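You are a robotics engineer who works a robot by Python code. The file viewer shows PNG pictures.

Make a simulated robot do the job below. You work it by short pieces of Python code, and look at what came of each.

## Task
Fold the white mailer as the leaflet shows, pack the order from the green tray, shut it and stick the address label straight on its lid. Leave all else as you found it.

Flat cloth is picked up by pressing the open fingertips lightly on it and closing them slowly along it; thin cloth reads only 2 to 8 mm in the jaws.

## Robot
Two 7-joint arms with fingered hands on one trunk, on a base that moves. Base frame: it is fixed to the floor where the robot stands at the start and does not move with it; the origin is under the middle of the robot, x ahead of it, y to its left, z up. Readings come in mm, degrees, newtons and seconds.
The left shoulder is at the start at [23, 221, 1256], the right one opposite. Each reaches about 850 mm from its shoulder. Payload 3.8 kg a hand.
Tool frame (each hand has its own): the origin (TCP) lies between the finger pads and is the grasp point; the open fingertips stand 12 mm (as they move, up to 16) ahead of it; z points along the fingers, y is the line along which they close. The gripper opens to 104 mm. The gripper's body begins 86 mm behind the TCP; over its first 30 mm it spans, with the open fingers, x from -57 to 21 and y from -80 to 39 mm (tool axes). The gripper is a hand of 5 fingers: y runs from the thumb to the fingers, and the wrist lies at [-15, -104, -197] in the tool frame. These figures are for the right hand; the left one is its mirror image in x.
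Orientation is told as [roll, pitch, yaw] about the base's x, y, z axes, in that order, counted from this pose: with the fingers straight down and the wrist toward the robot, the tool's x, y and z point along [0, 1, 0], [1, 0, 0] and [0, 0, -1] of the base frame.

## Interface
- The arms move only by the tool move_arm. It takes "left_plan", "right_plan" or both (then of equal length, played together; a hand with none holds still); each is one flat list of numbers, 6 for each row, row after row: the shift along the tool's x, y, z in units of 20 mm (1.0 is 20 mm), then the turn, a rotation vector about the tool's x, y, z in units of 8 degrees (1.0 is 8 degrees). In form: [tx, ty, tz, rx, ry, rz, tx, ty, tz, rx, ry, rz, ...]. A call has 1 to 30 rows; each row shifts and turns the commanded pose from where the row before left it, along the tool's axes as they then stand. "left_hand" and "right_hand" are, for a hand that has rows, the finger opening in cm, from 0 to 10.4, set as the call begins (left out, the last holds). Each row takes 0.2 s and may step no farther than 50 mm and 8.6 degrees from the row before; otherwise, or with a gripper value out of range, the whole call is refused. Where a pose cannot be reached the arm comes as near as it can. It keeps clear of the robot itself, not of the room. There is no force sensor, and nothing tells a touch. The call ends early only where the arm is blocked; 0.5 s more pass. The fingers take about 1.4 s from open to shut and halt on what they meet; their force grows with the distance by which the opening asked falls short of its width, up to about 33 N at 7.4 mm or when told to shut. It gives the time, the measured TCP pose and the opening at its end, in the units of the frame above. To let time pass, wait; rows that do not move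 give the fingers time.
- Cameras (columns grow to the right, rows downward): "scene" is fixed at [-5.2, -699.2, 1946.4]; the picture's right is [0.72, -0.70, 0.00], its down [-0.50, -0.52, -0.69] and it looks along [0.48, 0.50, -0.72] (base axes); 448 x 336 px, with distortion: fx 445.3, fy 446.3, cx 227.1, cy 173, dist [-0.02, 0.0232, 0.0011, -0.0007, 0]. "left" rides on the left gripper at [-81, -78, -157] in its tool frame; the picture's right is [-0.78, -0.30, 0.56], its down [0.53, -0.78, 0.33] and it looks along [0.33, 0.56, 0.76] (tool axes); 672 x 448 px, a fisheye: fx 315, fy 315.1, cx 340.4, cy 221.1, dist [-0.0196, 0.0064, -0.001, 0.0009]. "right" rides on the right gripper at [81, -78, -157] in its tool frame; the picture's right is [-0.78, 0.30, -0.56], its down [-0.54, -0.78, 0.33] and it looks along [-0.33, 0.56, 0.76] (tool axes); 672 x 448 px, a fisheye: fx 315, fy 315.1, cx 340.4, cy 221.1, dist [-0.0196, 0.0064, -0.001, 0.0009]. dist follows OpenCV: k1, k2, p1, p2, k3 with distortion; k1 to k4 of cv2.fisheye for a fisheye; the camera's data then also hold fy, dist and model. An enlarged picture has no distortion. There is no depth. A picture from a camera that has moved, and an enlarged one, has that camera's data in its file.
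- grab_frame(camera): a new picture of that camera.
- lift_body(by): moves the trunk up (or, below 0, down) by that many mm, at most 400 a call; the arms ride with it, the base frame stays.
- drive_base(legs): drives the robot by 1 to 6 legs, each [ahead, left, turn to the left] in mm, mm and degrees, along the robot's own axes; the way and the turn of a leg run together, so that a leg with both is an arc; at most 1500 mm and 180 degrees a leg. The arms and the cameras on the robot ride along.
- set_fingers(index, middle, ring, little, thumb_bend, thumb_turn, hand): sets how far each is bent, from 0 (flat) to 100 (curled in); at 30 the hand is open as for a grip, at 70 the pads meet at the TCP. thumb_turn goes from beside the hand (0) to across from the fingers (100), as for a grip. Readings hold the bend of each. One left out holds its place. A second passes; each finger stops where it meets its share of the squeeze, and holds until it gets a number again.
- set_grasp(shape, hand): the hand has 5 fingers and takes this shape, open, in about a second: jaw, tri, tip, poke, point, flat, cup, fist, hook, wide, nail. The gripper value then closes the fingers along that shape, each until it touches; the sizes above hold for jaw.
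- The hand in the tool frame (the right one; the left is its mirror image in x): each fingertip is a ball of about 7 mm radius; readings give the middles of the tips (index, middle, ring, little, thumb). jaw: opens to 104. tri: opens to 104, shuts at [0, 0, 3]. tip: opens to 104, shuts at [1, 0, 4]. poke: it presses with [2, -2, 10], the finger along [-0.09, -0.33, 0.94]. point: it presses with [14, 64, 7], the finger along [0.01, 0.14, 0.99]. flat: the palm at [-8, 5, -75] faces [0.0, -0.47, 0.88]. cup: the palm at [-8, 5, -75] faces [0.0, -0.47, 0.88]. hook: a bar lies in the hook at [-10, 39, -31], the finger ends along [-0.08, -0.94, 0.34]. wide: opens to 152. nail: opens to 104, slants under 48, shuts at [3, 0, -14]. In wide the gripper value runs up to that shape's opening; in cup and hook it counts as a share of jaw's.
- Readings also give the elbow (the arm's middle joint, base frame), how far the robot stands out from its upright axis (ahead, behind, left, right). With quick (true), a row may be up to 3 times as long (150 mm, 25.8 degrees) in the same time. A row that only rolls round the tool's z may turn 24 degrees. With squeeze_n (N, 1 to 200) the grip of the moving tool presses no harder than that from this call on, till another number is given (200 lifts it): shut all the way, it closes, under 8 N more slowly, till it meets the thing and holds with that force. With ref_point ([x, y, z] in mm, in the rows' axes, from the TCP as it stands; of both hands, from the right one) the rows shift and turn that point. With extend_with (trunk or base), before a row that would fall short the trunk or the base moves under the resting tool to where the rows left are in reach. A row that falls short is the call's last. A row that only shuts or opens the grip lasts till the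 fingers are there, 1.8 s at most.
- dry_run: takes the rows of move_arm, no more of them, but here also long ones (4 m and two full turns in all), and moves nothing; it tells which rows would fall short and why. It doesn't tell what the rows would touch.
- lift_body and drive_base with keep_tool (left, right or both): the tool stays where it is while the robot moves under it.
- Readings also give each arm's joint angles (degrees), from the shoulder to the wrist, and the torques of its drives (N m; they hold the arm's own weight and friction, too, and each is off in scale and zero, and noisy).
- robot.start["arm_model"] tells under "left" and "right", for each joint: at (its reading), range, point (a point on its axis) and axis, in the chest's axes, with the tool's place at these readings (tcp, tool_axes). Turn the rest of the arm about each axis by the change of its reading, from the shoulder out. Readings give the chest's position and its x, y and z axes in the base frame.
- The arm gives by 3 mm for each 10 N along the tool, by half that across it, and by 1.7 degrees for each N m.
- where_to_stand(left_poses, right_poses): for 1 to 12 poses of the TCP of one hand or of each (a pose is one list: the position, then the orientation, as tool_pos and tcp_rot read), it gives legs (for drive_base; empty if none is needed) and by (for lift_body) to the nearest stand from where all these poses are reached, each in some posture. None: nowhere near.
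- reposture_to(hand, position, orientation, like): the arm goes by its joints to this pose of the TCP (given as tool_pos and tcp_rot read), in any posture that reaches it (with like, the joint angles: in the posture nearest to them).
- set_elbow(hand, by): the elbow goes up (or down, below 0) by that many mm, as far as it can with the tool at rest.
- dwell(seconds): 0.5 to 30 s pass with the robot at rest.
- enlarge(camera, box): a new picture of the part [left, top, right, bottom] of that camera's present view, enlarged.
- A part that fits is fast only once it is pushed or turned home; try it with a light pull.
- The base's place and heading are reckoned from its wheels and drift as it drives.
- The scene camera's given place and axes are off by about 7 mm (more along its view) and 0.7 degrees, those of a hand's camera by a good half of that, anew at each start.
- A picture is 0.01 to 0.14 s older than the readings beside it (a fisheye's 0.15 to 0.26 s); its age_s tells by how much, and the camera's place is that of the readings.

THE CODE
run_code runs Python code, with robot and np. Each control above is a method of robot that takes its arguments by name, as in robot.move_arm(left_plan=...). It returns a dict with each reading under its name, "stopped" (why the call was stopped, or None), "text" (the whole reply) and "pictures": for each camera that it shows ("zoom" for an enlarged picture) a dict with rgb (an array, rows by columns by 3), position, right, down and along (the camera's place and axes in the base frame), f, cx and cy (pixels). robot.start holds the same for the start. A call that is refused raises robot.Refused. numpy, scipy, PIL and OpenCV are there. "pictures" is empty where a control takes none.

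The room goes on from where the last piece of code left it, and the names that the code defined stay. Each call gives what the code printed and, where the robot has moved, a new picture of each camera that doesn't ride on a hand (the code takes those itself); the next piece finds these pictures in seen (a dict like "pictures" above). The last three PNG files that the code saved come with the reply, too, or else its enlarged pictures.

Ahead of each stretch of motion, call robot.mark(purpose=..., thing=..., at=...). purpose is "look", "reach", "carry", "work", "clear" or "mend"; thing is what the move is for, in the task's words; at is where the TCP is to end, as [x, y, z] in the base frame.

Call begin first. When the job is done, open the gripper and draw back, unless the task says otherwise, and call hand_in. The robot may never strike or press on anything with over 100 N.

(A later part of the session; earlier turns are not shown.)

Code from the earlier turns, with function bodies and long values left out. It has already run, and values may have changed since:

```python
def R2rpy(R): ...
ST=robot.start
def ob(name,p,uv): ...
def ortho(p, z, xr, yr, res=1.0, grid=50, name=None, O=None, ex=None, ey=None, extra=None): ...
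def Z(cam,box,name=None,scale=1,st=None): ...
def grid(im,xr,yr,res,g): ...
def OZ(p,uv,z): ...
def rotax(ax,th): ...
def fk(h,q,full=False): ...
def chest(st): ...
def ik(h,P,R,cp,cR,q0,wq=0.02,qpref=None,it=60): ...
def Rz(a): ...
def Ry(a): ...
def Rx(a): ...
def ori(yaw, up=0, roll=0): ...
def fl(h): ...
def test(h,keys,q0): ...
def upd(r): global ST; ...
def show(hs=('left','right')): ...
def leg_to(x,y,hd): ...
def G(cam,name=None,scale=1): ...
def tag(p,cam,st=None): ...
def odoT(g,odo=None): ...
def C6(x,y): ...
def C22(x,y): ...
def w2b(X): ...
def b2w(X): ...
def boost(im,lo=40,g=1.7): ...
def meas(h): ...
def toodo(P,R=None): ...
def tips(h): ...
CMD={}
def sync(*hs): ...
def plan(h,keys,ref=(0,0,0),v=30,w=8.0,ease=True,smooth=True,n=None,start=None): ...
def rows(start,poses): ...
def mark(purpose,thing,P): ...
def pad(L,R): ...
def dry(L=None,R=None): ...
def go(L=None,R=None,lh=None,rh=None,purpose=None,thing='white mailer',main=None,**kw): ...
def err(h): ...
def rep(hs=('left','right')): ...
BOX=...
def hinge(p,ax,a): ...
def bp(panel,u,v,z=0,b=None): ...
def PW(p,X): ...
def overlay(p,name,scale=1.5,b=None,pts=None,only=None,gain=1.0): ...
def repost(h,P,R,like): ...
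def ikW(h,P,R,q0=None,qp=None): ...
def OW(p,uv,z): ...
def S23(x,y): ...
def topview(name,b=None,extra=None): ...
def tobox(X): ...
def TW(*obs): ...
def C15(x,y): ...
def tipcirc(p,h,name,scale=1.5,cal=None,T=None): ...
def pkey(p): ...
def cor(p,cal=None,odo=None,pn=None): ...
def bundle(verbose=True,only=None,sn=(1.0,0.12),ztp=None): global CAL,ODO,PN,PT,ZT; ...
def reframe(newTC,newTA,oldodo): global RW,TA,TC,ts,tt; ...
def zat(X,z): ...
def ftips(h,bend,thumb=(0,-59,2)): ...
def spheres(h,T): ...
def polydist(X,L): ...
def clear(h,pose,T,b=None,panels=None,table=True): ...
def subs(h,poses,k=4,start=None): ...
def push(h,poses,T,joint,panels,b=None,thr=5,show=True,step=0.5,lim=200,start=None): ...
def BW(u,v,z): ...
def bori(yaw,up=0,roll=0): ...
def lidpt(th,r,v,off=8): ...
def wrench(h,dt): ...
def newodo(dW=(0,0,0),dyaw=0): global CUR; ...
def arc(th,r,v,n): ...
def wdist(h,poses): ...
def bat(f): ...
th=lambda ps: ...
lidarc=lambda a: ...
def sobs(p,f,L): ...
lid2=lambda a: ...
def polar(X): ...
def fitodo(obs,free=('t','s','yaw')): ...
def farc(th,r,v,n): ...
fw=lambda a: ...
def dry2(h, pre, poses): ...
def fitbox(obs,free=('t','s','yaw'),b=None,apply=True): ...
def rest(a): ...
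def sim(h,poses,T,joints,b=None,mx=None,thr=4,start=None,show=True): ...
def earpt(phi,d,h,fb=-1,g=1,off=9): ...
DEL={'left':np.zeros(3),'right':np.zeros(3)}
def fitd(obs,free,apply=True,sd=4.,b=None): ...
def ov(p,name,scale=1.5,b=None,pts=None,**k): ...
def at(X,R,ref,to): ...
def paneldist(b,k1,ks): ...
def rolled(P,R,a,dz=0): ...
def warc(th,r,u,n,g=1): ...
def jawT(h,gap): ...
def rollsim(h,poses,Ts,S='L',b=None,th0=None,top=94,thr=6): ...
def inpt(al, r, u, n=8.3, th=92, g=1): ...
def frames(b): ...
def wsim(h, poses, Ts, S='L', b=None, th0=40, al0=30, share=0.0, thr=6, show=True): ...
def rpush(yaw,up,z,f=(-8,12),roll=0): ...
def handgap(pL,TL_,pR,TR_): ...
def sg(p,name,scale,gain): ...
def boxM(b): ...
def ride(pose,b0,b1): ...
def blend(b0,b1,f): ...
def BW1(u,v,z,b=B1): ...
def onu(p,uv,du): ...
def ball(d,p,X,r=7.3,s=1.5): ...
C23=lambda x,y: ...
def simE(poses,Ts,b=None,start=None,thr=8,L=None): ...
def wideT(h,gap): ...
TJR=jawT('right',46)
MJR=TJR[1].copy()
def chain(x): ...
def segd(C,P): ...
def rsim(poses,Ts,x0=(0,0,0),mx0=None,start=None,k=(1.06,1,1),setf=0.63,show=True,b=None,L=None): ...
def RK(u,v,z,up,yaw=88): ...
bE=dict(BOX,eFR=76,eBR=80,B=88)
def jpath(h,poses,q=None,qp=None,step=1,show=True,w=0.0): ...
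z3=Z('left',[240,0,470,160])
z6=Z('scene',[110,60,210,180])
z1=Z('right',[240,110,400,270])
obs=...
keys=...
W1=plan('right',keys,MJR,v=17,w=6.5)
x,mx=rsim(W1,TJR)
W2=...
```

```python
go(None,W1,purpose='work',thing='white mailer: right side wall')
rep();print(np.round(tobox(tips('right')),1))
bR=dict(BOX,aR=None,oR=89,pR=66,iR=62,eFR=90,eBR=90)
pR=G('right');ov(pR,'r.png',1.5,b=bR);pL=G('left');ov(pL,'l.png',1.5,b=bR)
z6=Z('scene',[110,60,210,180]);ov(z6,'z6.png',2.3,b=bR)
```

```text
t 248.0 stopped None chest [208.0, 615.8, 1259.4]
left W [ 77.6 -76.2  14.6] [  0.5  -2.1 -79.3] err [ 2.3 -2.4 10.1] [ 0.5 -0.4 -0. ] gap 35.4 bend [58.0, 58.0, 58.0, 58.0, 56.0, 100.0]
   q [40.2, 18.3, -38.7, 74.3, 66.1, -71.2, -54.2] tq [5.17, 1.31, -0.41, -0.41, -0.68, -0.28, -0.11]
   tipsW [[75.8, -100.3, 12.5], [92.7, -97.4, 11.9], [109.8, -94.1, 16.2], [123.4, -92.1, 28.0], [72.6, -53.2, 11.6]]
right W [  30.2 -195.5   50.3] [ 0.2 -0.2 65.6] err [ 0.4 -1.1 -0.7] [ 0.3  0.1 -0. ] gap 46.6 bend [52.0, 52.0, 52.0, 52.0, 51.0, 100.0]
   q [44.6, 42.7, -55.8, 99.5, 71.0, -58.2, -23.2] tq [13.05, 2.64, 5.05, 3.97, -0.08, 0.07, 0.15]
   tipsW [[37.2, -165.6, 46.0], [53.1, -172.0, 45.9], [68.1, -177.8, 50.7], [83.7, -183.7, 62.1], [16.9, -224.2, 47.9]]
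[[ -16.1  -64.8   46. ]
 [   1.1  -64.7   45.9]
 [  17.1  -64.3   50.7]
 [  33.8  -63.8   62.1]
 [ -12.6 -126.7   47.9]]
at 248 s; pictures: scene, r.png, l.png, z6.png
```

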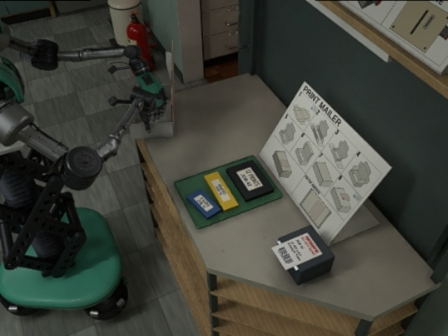

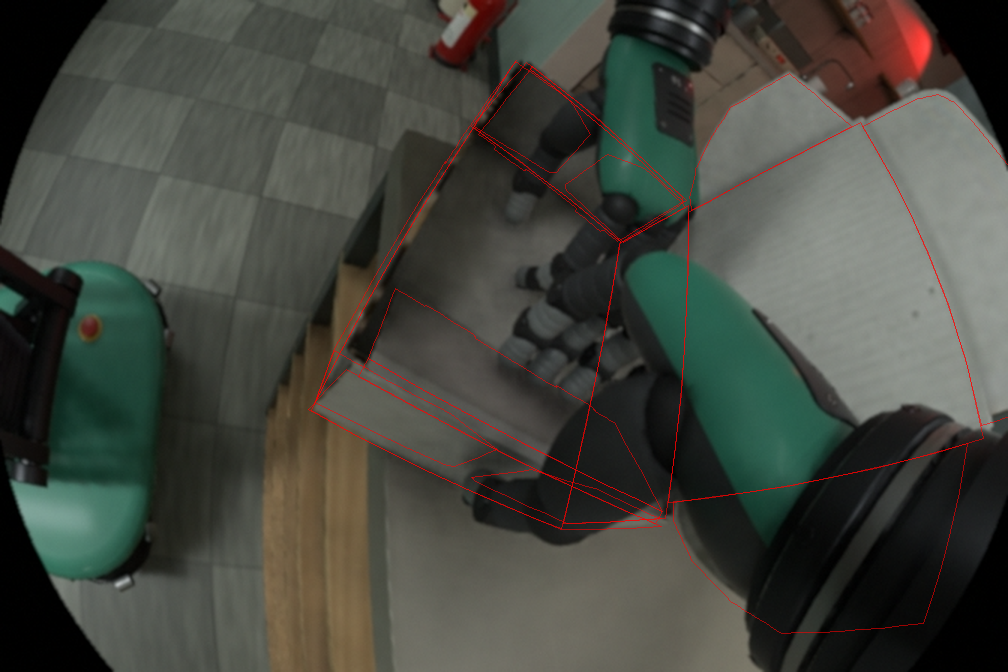

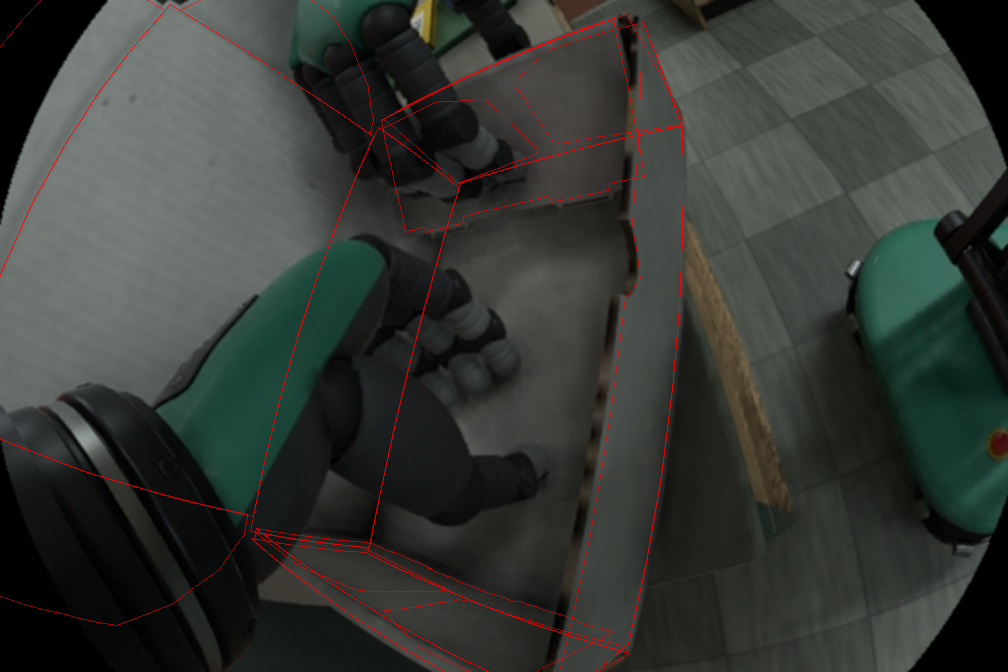

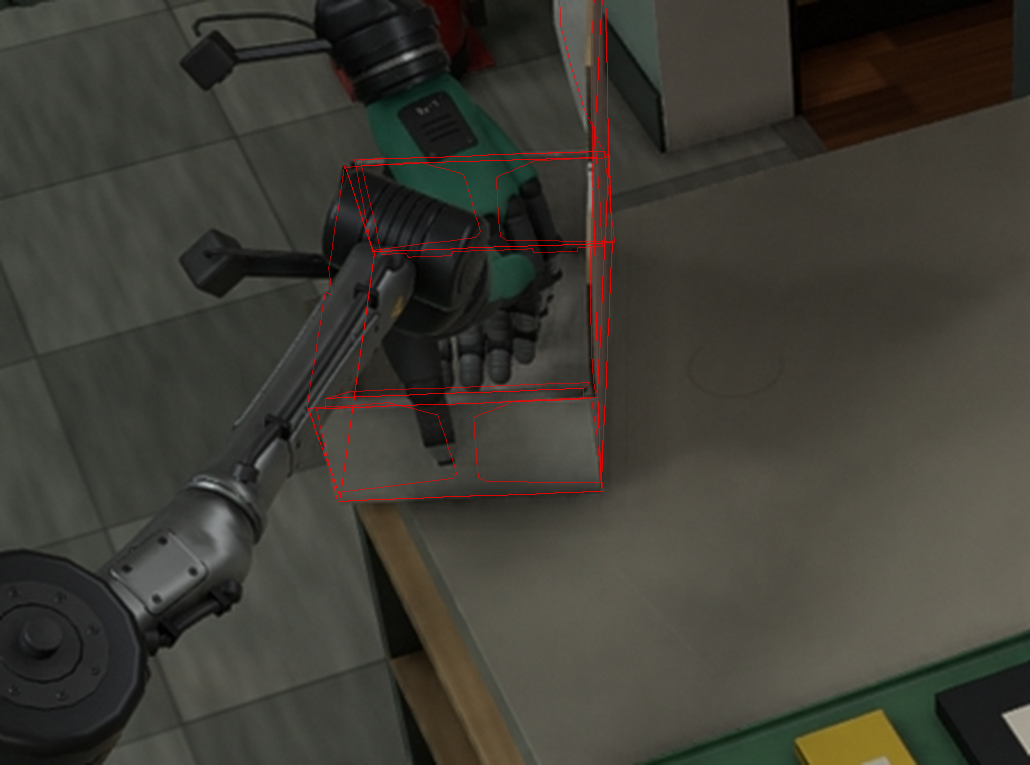

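```python
W2=[(BW(-11,-v,z),bori(89,0)) for v,z in ((100,50.5),(106,49.5),(111,48),(113.5,46),(113.5,43.5),(113.5,41),(113.5,38.5),(113.5,36))]
go(None,W2,rh=0.55,purpose='work',thing='white mailer: right inner panel, tabs into the slots')
rep();print(np.round(tobox(tips('right')),1))
BOX.update(aR=None,oR=90,pR=87,iR=93,eFR=90,eBR=90)
z3=Z('left',[290,0,450,160]);sg(z3,'z3.png',1.5,2.0)
z1=Z('right',[200,200,360,360]);sg(z1,'z1.png',1.5,2.0)
```

```text
t 250.1 stopped None chest [208.4, 615.7, 1259.3]
left W [ 77.3 -76.2  14.6] [  0.5  -2.2 -79.4] err [ 2.  -2.4 10.1] [ 0.4 -0.4 -0.1] gap 35.4 bend [58.0, 58.0, 58.0, 58.0, 56.0, 100.0]
   q [40.2, 18.3, -38.7, 74.2, 66.1, -71.2, -54.2] tq [5.01, 1.53, -0.24, -0.21, -0.76, -0.22, -0.23]
   tipsW [[75.5, -100.3, 12.6], [92.3, -97.4, 11.9], [109.5, -94.2, 16.3], [123.0, -92.2, 28.0], [72.3, -53.2, 11.6]]
right W [  24.9 -209.6   39.9] [-0.1 -0.9 66.6] err [1.2 2.4 3.9] [ 0.8 -0.4 -0. ] gap 25.8 bend [61.0, 59.0, 60.0, 63.0, 63.0, 100.0]
   q [42.3, 45.0, -55.1, 99.8, 73.0, -56.1, -27.2] tq [8.6, 6.16, 2.02, 1.11, -0.58, -1.1, -0.15]
   tipsW [[26.6, -189.1, 35.9], [42.8, -193.1, 37.2], [58.3, -201.8, 40.4], [70.2, -209.8, 52.8], [20.1, -221.0, 38.7]]
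[[ -17.   -90.6   35.9]
 [  -0.4  -88.1   37.2]
 [  17.1  -90.3   40.4]
 [  31.2  -93.1   52.8]
 [ -10.8 -122.5   38.7]]
at 250 s; pictures: scene, z3.png, z1.png
```

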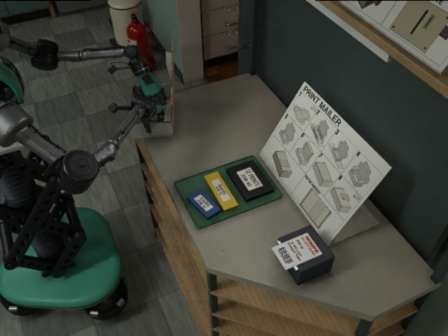

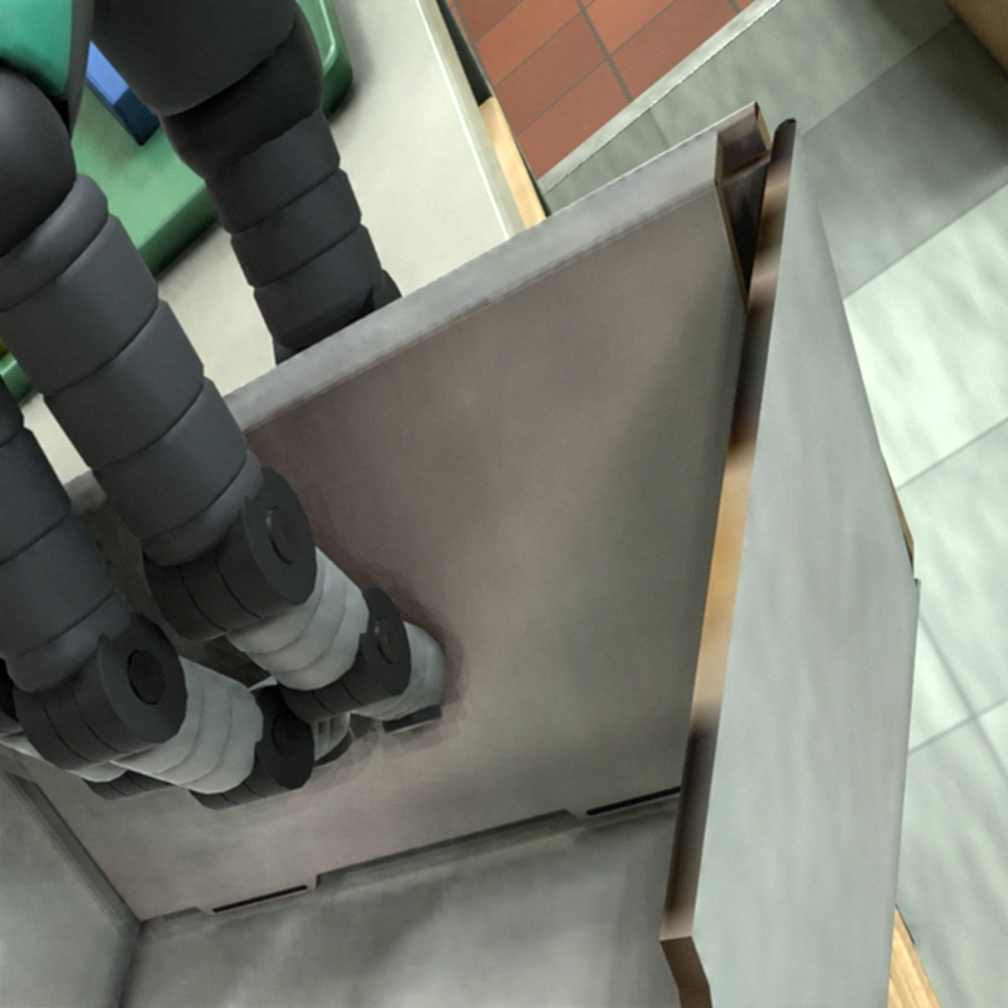

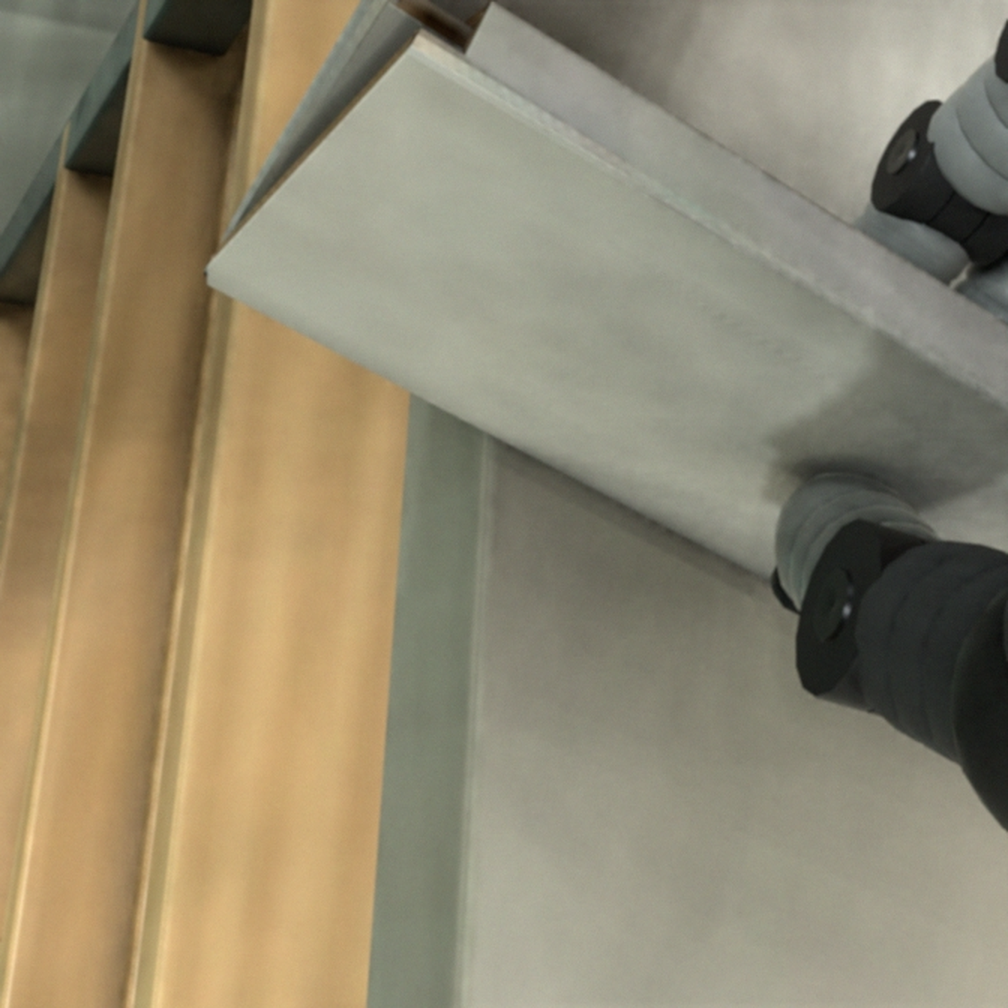

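```python
import time
time.sleep(2)
r=robot.grab_frame(camera='left');print({k:v for k,v in r.items() if k not in('pictures','text')})
z3b=Z('left',[290,0,450,160]);sg(z3b,'z3.png',1.5,2.0)
obs=sobs(z3,C15,[(755,104,'oR',-76.5,-188),(718,182,'pR',-72,-194.5),(793,122,'F',-144,-114),(678,938,'F',-144,-11),(215,913,'iR',53,-265),(316,887,'iR',26,-265),(585,818,'iR',-26,-265),(145,921,'iR',69.3,-262)])
obs+=sobs(z1,C15,[(418,35,'oR',-76.5,-188),(210,275,'oR',-76.5,-117.5),(492,3,'pR',-72,-194.5)])
b=fitd(obs,['t','s','oR','pR','iR','F'],apply=False,b=dict(BOX,pR=85,iR=75))
print(np.round(tobox(bp('iR',0,-265,b=b)),1))
```

```text
{'stopped': None, 'taken': ''}
{'t': 74.6, 's': -109.1, 'oR': 90.8, 'pR': 103.7, 'iR': 56.1, 'F': 86.3} hand offsets {'left': array([2.1, 0.6, 0.7]), 'right': array([-2.1, -0.6,  3.7])} res [1.2 0.3 0.9 0.8 1.6 1.  1.5 1.4 1.7 2.3 2.4]
[ -3.  -84.5   4.2]
at 250 s; pictures: z3.png
```

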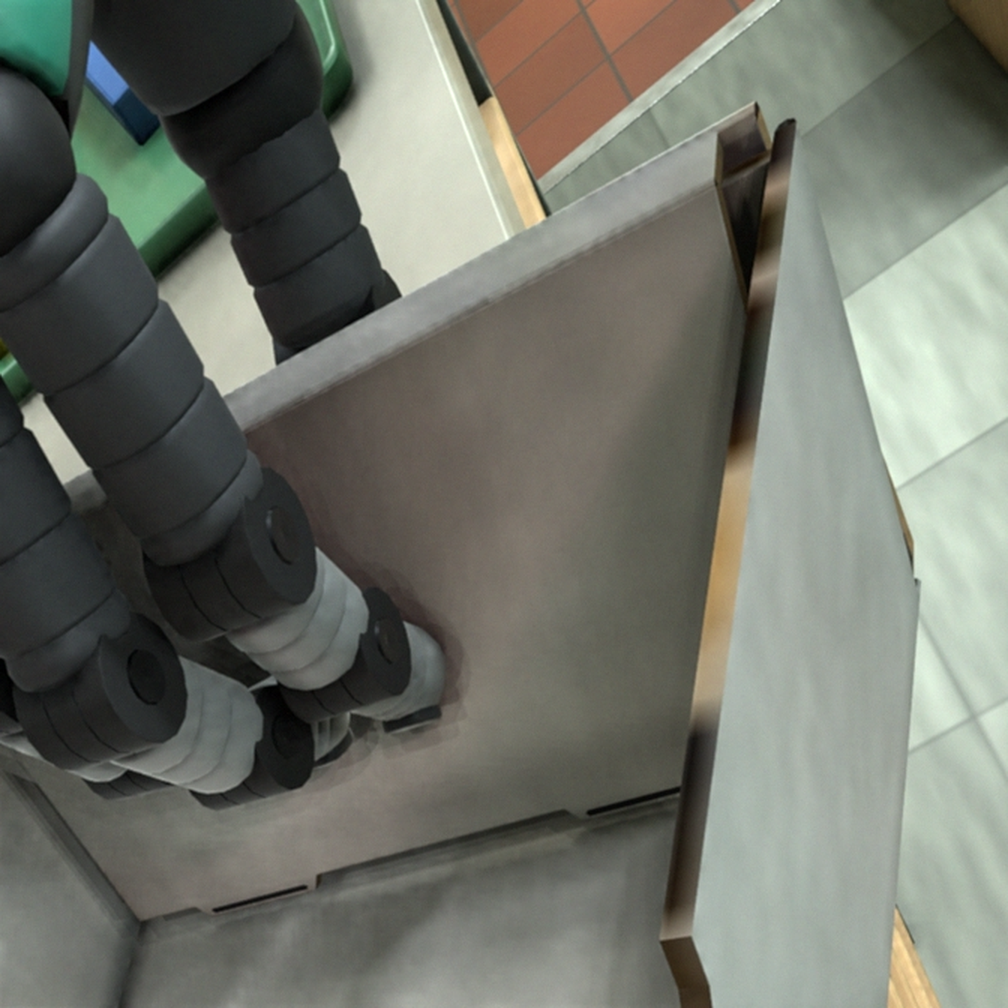

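```python
W3=[(BW(-12,-v,z),bori(89,0)) for v,z in ((112,38.5),(111.5,41),(111.5,43),(111.5,43),(111.5,43))]
go(None,W3,purpose='work',thing='white mailer: right inner panel, tabs into the slots')
rep(['right']);print(np.round(tobox(tips('right')),1))
z3=Z('left',[290,0,450,160]);sg(z3,'z3.png',1.5,2.0)
```

```text
t 251.6 stopped None chest [208.1, 616.6, 1258.9]
right W [  24.6 -210.1   40.8] [-0.1 -0.6 66.6] err [ 1.  -0.3 -2.2] [ 0.5 -0.3 -0. ] gap 19.8 bend [61.0, 61.0, 61.0, 65.0, 64.0, 100.0]
   q [42.7, 44.9, -55.1, 99.9, 72.9, -56.8, -26.8] tq [12.41, 4.51, 5.45, 4.03, 0.03, -0.11, 0.05]
   tipsW [[26.9, -192.1, 37.0], [42.6, -197.3, 38.3], [56.6, -203.1, 41.5], [68.6, -211.7, 53.1], [20.3, -221.2, 38.9]]
[[ -15.6  -93.2   37. ]
 [   0.9  -92.    38.3]
 [  16.1  -92.1   41.5]
 [  30.4  -95.5   53.1]
 [ -10.6 -122.6   38.9]]
at 252 s; pictures: scene, z3.png
```

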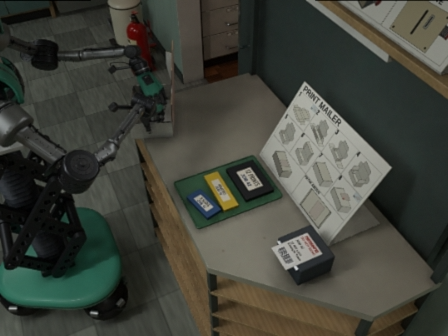

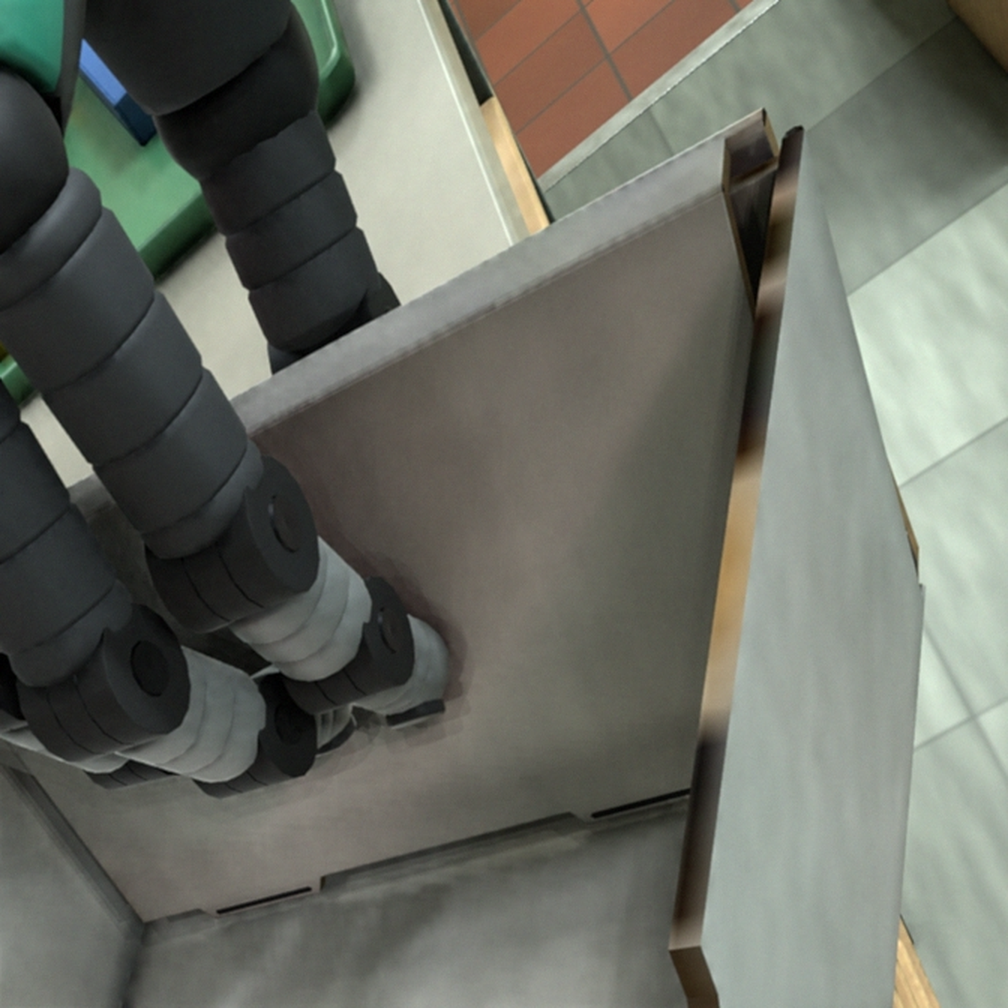

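```python
TH=np.array(ST['right_fingertips'][4]);print(ST['right_fingertips'])
Pth=CMD['right'][0]+CMD['right'][1]@TH+[0,0,-1]
W4=plan('right',[(Pth+Rz(BOX['yaw'])@[0,-1,0],bori(89,-9))],TH,w=3.1,ease=False)
W4+= [W4[-1]]*2
go(None,W4,purpose='work',thing='white mailer: right inner panel, tabs into the slots')
rep(['right']);print(np.round(tobox(tips('right')),1))
z3=Z('left',[290,0,450,160]);sg(z3,'z3.png',1.5,2.0)
```

```text
[[5.0, 17.4, 4.0], [-11.5, 18.9, 2.7], [-26.7, 19.1, -0.4], [-41.1, 16.1, -12.0], [-0.5, -11.9, 1.8]]
t 253.1 stopped None chest [206.8, 615.2, 1258.5]
right W [  20.5 -210.3   41.1] [ 0.1 -8.9 67.1] err [-2.5  0.8 -2.7] [-0.1  0.1  0.5] gap 14.1 bend [64.0, 65.0, 64.0, 66.0, 66.0, 100.0]
   q [38.0, 48.7, -52.8, 101.3, 80.8, -48.1, -34.8] tq [13.46, 4.65, 7.03, 2.63, -0.17, 0.82, 0.09]
   tipsW [[22.6, -195.8, 39.9], [36.4, -200.4, 42.0], [51.1, -206.4, 44.3], [65.2, -216.3, 54.9], [17.5, -218.2, 38.6]]
[[ -18.2  -98.2   39.9]
 [  -3.6  -97.3   42. ]
 [  12.3  -97.3   44.3]
 [  29.  -101.    54.9]
 [ -14.4 -120.9   38.6]]
at 253 s; pictures: scene, z3.png
```

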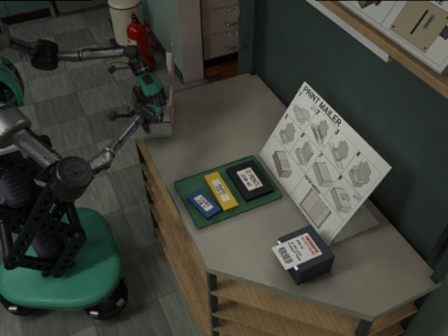

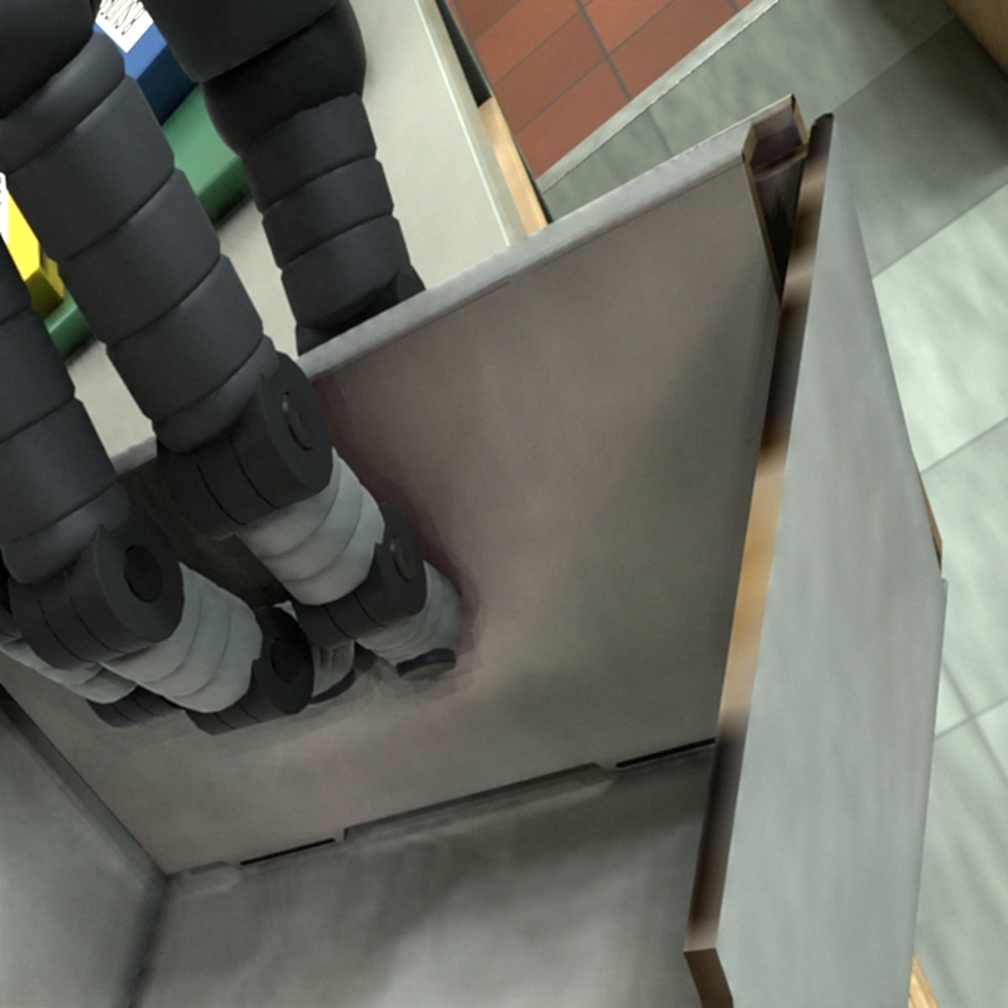

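```python
TH=np.array(ST['right_fingertips'][4])
Pth=CMD['right'][0]+CMD['right'][1]@TH+[0,0,-1]
W4=plan('right',[(Pth+Rz(BOX['yaw'])@[0,-1,0],bori(89,-13))],TH,w=2.1,ease=False)
W4+= [W4[-1]]*2
go(None,W4,purpose='work',thing='white mailer: right inner panel, tabs into the slots')
rep(['right']);print(np.round(tobox(tips('right')),1))
z3=Z('left',[290,0,450,160]);sg(z3,'z3.png',1.5,2.0)
```

```text
t 254.0 stopped None chest [207.3, 615.2, 1258.4]
right W [  21.4 -212.3   40.6] [ -0.1 -12.8  67. ] err [-1.2 -0.1 -2.8] [-0.2 -0.   0.3] gap 14.1 bend [64.0, 65.0, 64.0, 65.0, 66.0, 100.0]
   q [35.1, 50.0, -51.0, 101.6, 84.7, -44.3, -39.4] tq [13.73, 5.99, 7.59, 3.28, -0.21, 1.18, 0.22]
   tipsW [[25.4, -198.2, 40.1], [37.3, -202.5, 42.5], [52.2, -207.9, 44.5], [65.5, -216.6, 56.0], [18.4, -219.3, 38.2]]
[[ -14.6  -99.4   40.1]
 [  -2.   -98.9   42.5]
 [  13.9  -98.2   44.5]
 [  29.4 -101.2   56. ]
 [ -13.1 -121.6   38.2]]
at 254 s; pictures: scene, z3.png
```

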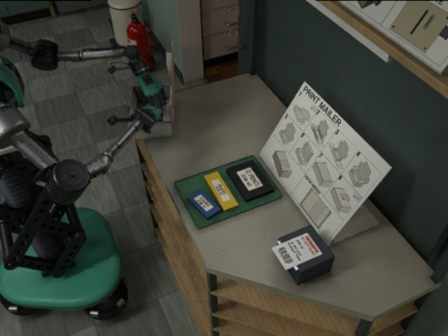

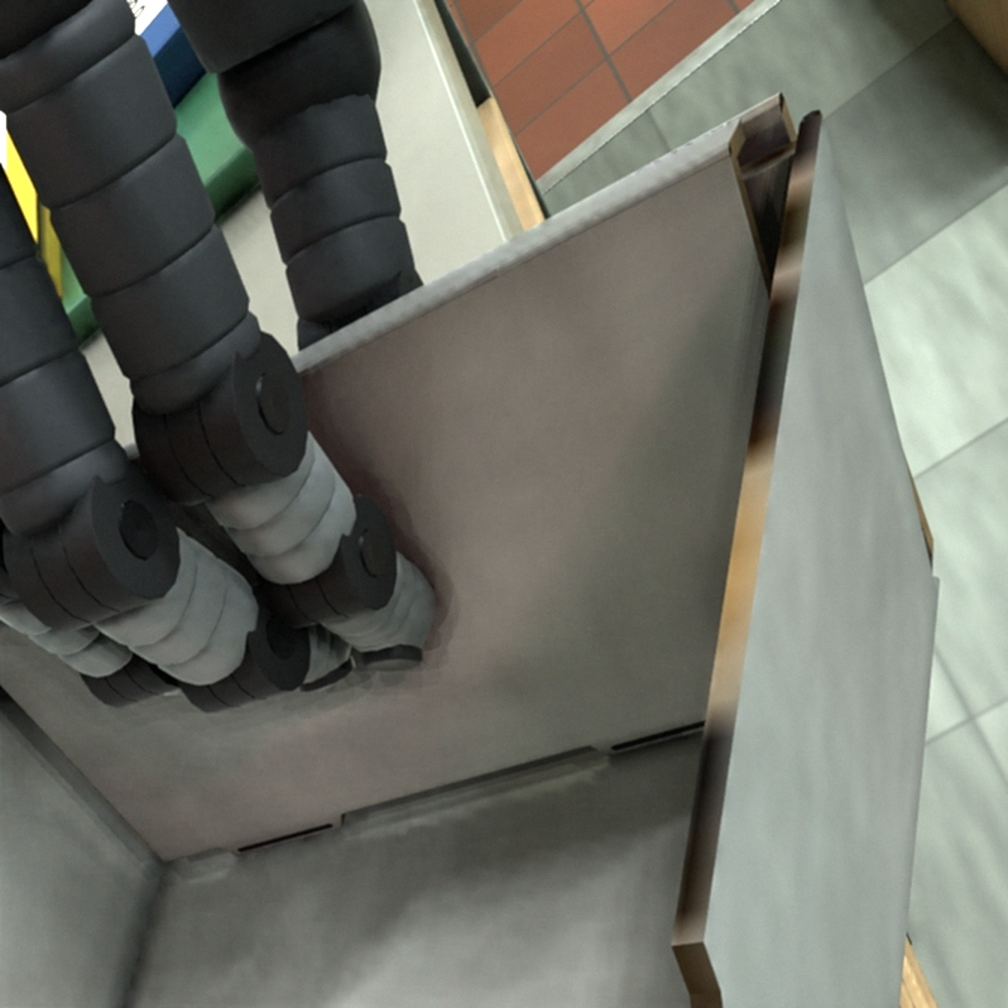

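```python
W4=plan('right',[(CMD['right'][0]+[0,0,-1.5]+Rz(BOX['yaw'])@[0,-0.5,0],None)],(0,0,0),v=0.5,ease=False,n=4)
go(None,W4,rh=0,purpose='work',thing='white mailer: right inner panel, tabs into the slots')
rep(['right']);print(np.round(tobox(tips('right')),1))
z3=Z('left',[290,0,450,160]);sg(z3,'z3.png',1.5,2.0)
```

```text
t 255.4 stopped None chest [208.5, 615.9, 1259.1]
right W [  23.4 -213.8   41.3] [ -0.  -12.8  66.8] err [ 1.  -1.1 -0.6] [-0.2  0.1  0.2] gap 13.5 bend [66.0, 66.0, 65.0, 66.0, 66.0, 100.0]
   q [35.2, 49.8, -50.9, 101.0, 85.2, -44.5, -40.0] tq [11.42, 5.36, 5.71, 3.89, 0.35, 0.32, 0.28]
   tipsW [[20.5, -199.3, 40.3], [37.9, -204.4, 43.4], [53.4, -210.6, 46.1], [67.1, -219.2, 56.1], [18.9, -219.2, 39.3]]
[[ -18.8 -102.3   40.3]
 [  -0.7 -100.4   43.4]
 [  16.  -100.2   46.1]
 [  31.9 -103.    56.1]
 [ -12.7 -121.3   39.3]]
at 256 s; pictures: scene, z3.png
```

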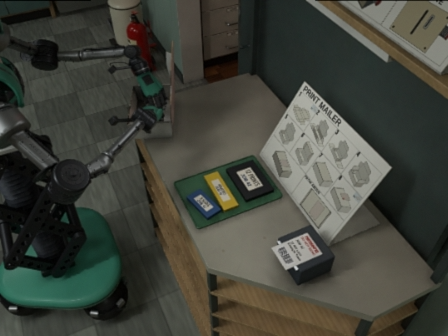

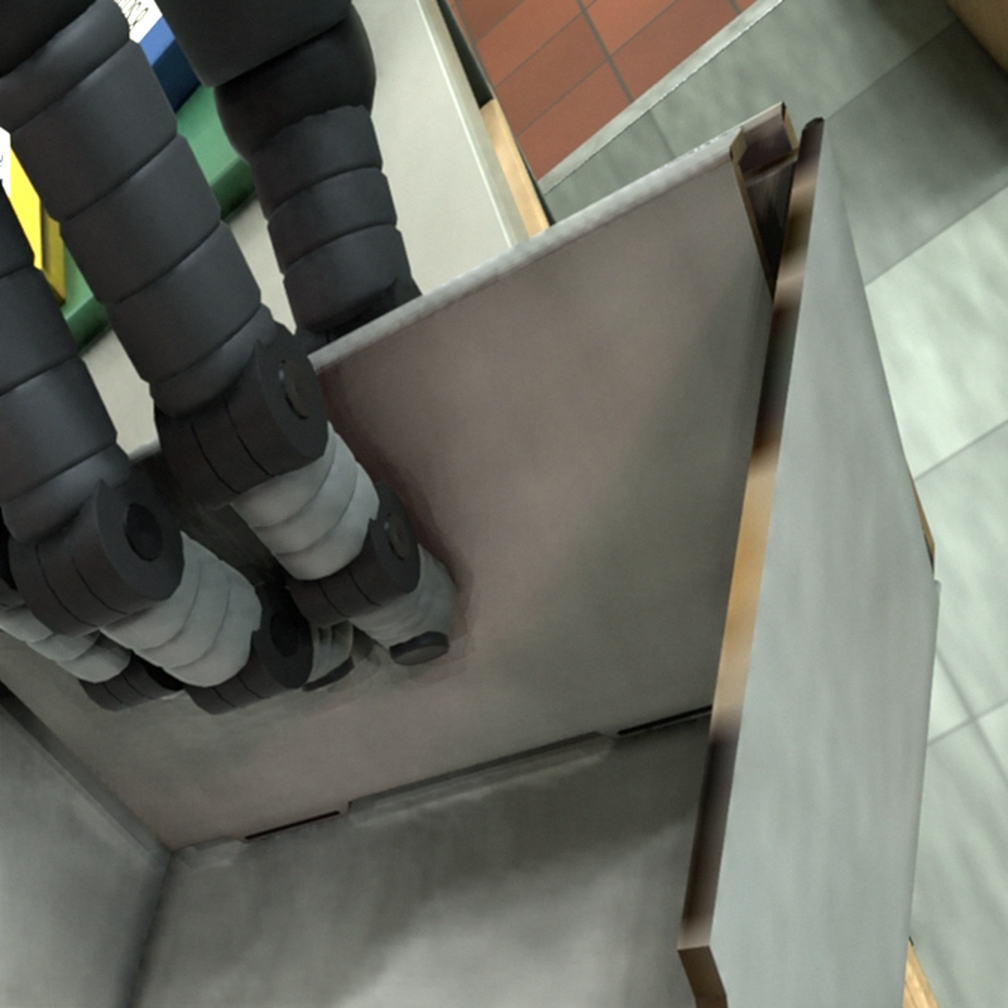

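```python
z4=Z('left',[305,95,385,150]);sg(z4,'z4.png',1.5,2.6)
z1=Z('right',[200,190,360,350]);sg(z1,'z1.png',1.5,2.0)
z6=Z('scene',[125,85,185,145]);sg(z6,'z6.png',2.3,1.6)
```

```text
at 256 s; pictures: z4.png, z1.png, z6.png
```

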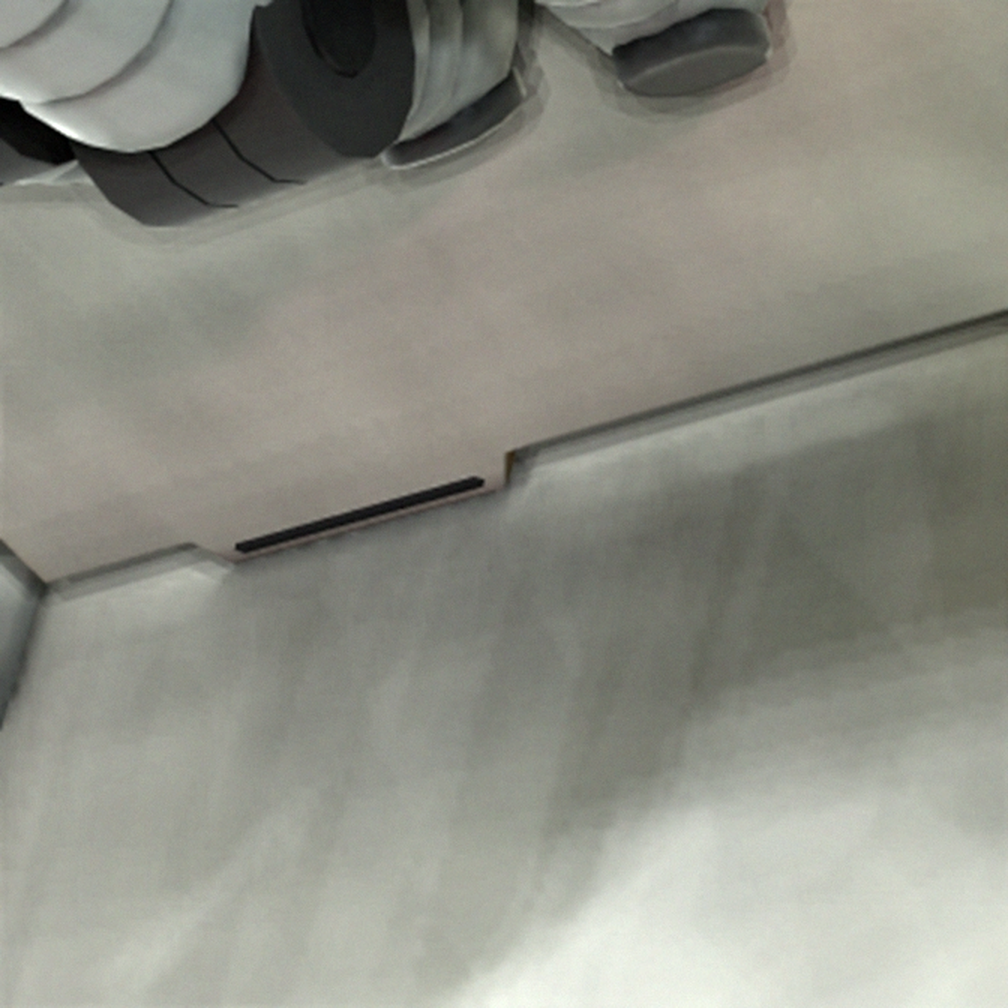

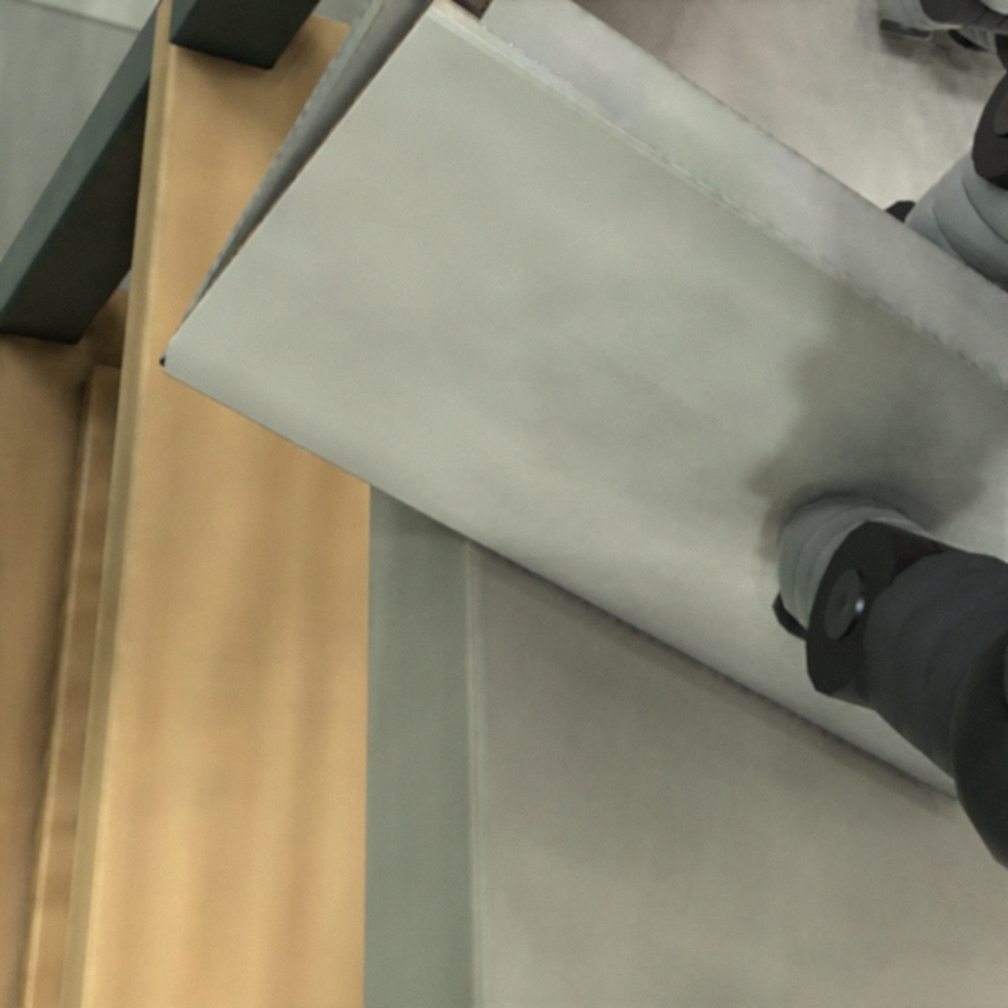

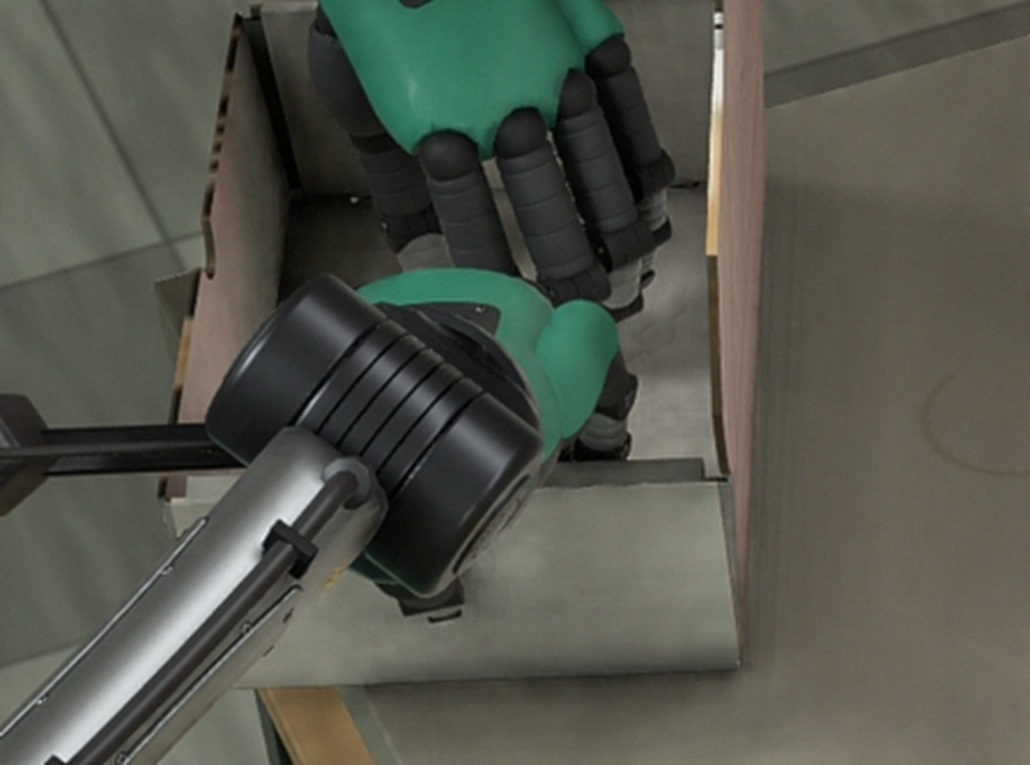

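```python
obs=sobs(z3,C15,[(783,104,'oR',-76.5,-188),(815,120,'F',-144,-114),(694,947,'F',-144,-11),(935,578,'F',-75,-114),(932,560,'oR',-76.5,-117.5),(733,143,'pR',-72,-194.5),(612,742,'iR',-26,-265)])
obs+=sobs(z4,C15,[(228,562,'iR',53,-265),(507,486,'iR',26,-265),(510,451,'iR',25,-262),(193,543,'iR',54,-262)])
obs+=sobs(z1,C15,[(437,3,'oR',-76.5,-188),(165,365,'oR',-76.5,-117.5)])
obs+=sobs(z6,C23,[(738,667,'oR',76.5,-117.5),(720,482,'oR',76.5,-188)])
b=fitd(obs,['t','s','yaw','oR','pR','iR','F'],apply=False,b=dict(BOX,pR=85,iR=88))
print(np.round(tobox(bp('iR',0,-265,b=b)),1), np.round(tobox(bp('base',0,-110.5,b=b)),1))
# tab in the left camera's own terms: ray to the floor against the slot seen earlier
def floorpt(p,xy,z=1.9):
    return tobox(OW(p,xy,z)[0])
```

```text
{'t': 73.7, 's': -112.4, 'yaw': -23.0, 'oR': 90.1, 'pR': 79.1, 'iR': 92.5, 'F': 86.4} hand offsets {'left': array([ 2.4, -0.3, -0. ]), 'right': array([-2.9, -1.4,  2.2])} res [1.5 0.3 2.4 3.6 3.5 1.6 1.3 0.8 0.4 1.2 0.6 1.3 2.1 1.2 1.2]
[  -3.7 -101.9    3.7] [  -3.9 -111.5    1.8]
at 256 s; pictures: none, as the robot has not moved
```

```python
d=DEL['left'];print(d,BOX['t'],BOX['s'],BOX['yaw'])
for p,xy in ((z4,(228,562)),(z4,(507,486)),(z3,(612,742))):
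    print([np.round(tobox(OW(p,C15(*xy),z-d[2])[0]+d),1) for z in (0.8,1.9,3)])
print(np.round(tobox(OW(z4,C15(47,586),1.9-d[2])[0]+d),1))
ov(z4,'z4o.png',1.5,gain=2.6,only=['base','B'],pts=[BW(u,v,0.8) for u in (24,55) for v in (-108.7,-112.4)])
```

```text
[ 2.3 -2.1  2. ] 76.69681755232875 -111.80109360158225 -22.324333951476895
[array([  54. , -108.9,    0.8]), array([  52.8, -107.8,    1.9]), array([  51.7, -106.7,    3. ])]
[array([  27.4, -108.5,    0.8]), array([  26.4, -107.4,    1.9]), array([  25.4, -106.3,    3. ])]
[array([ -27. , -107.8,    0.8]), array([ -27.6, -106.7,    1.9]), array([ -28.3, -105.6,    3. ])]
[  72.6 -110.7    1.9]
at 256 s; pictures: z4o.png
```

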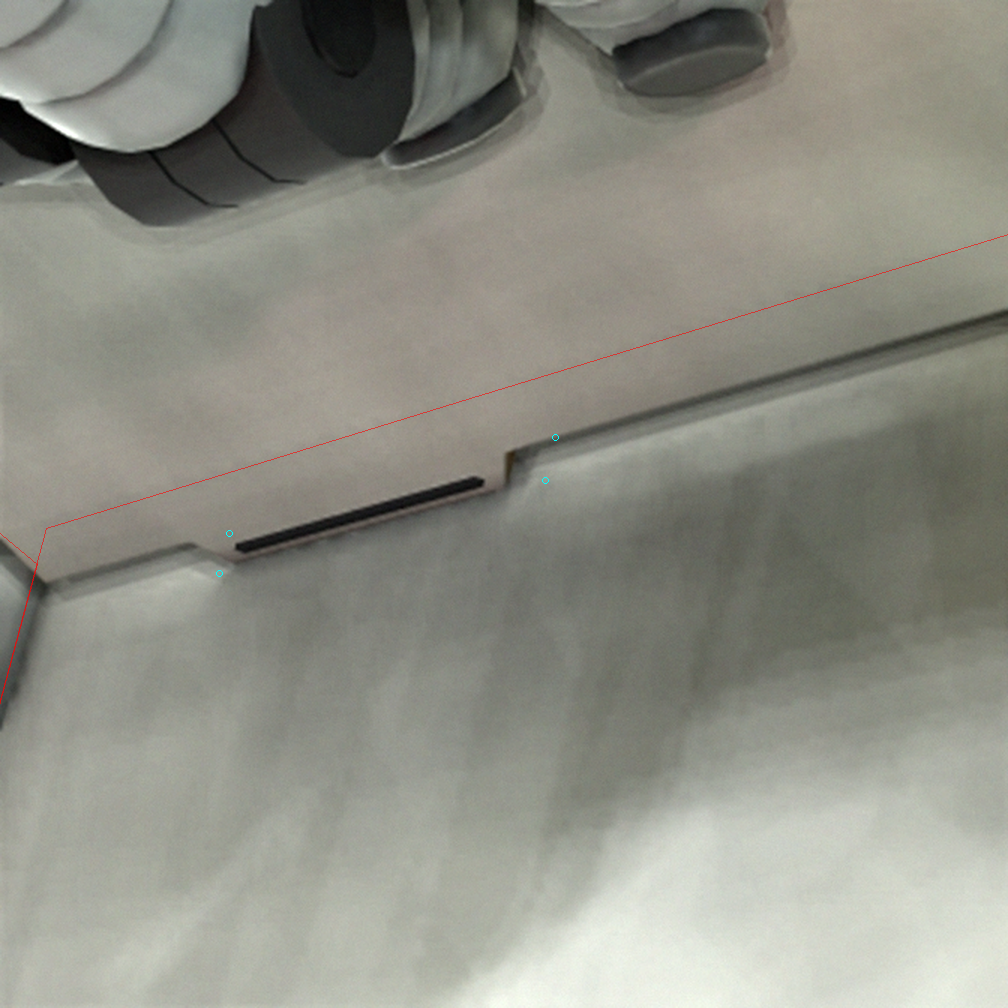

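```python
pR=G('right');ov(pR,'r.png',1.5,gain=1.5,only=['iL'])
c=PW(pR,BW(-40,109,2))[0];print(c)
z1=Z('right',[c[0]-22,c[1]-22,c[0]+22,c[1]+22]);sg(z1,'z1.png',1.5,3.0)
```

```text
[326.2 124.2]
at 256 s; pictures: r.png, z1.png
```

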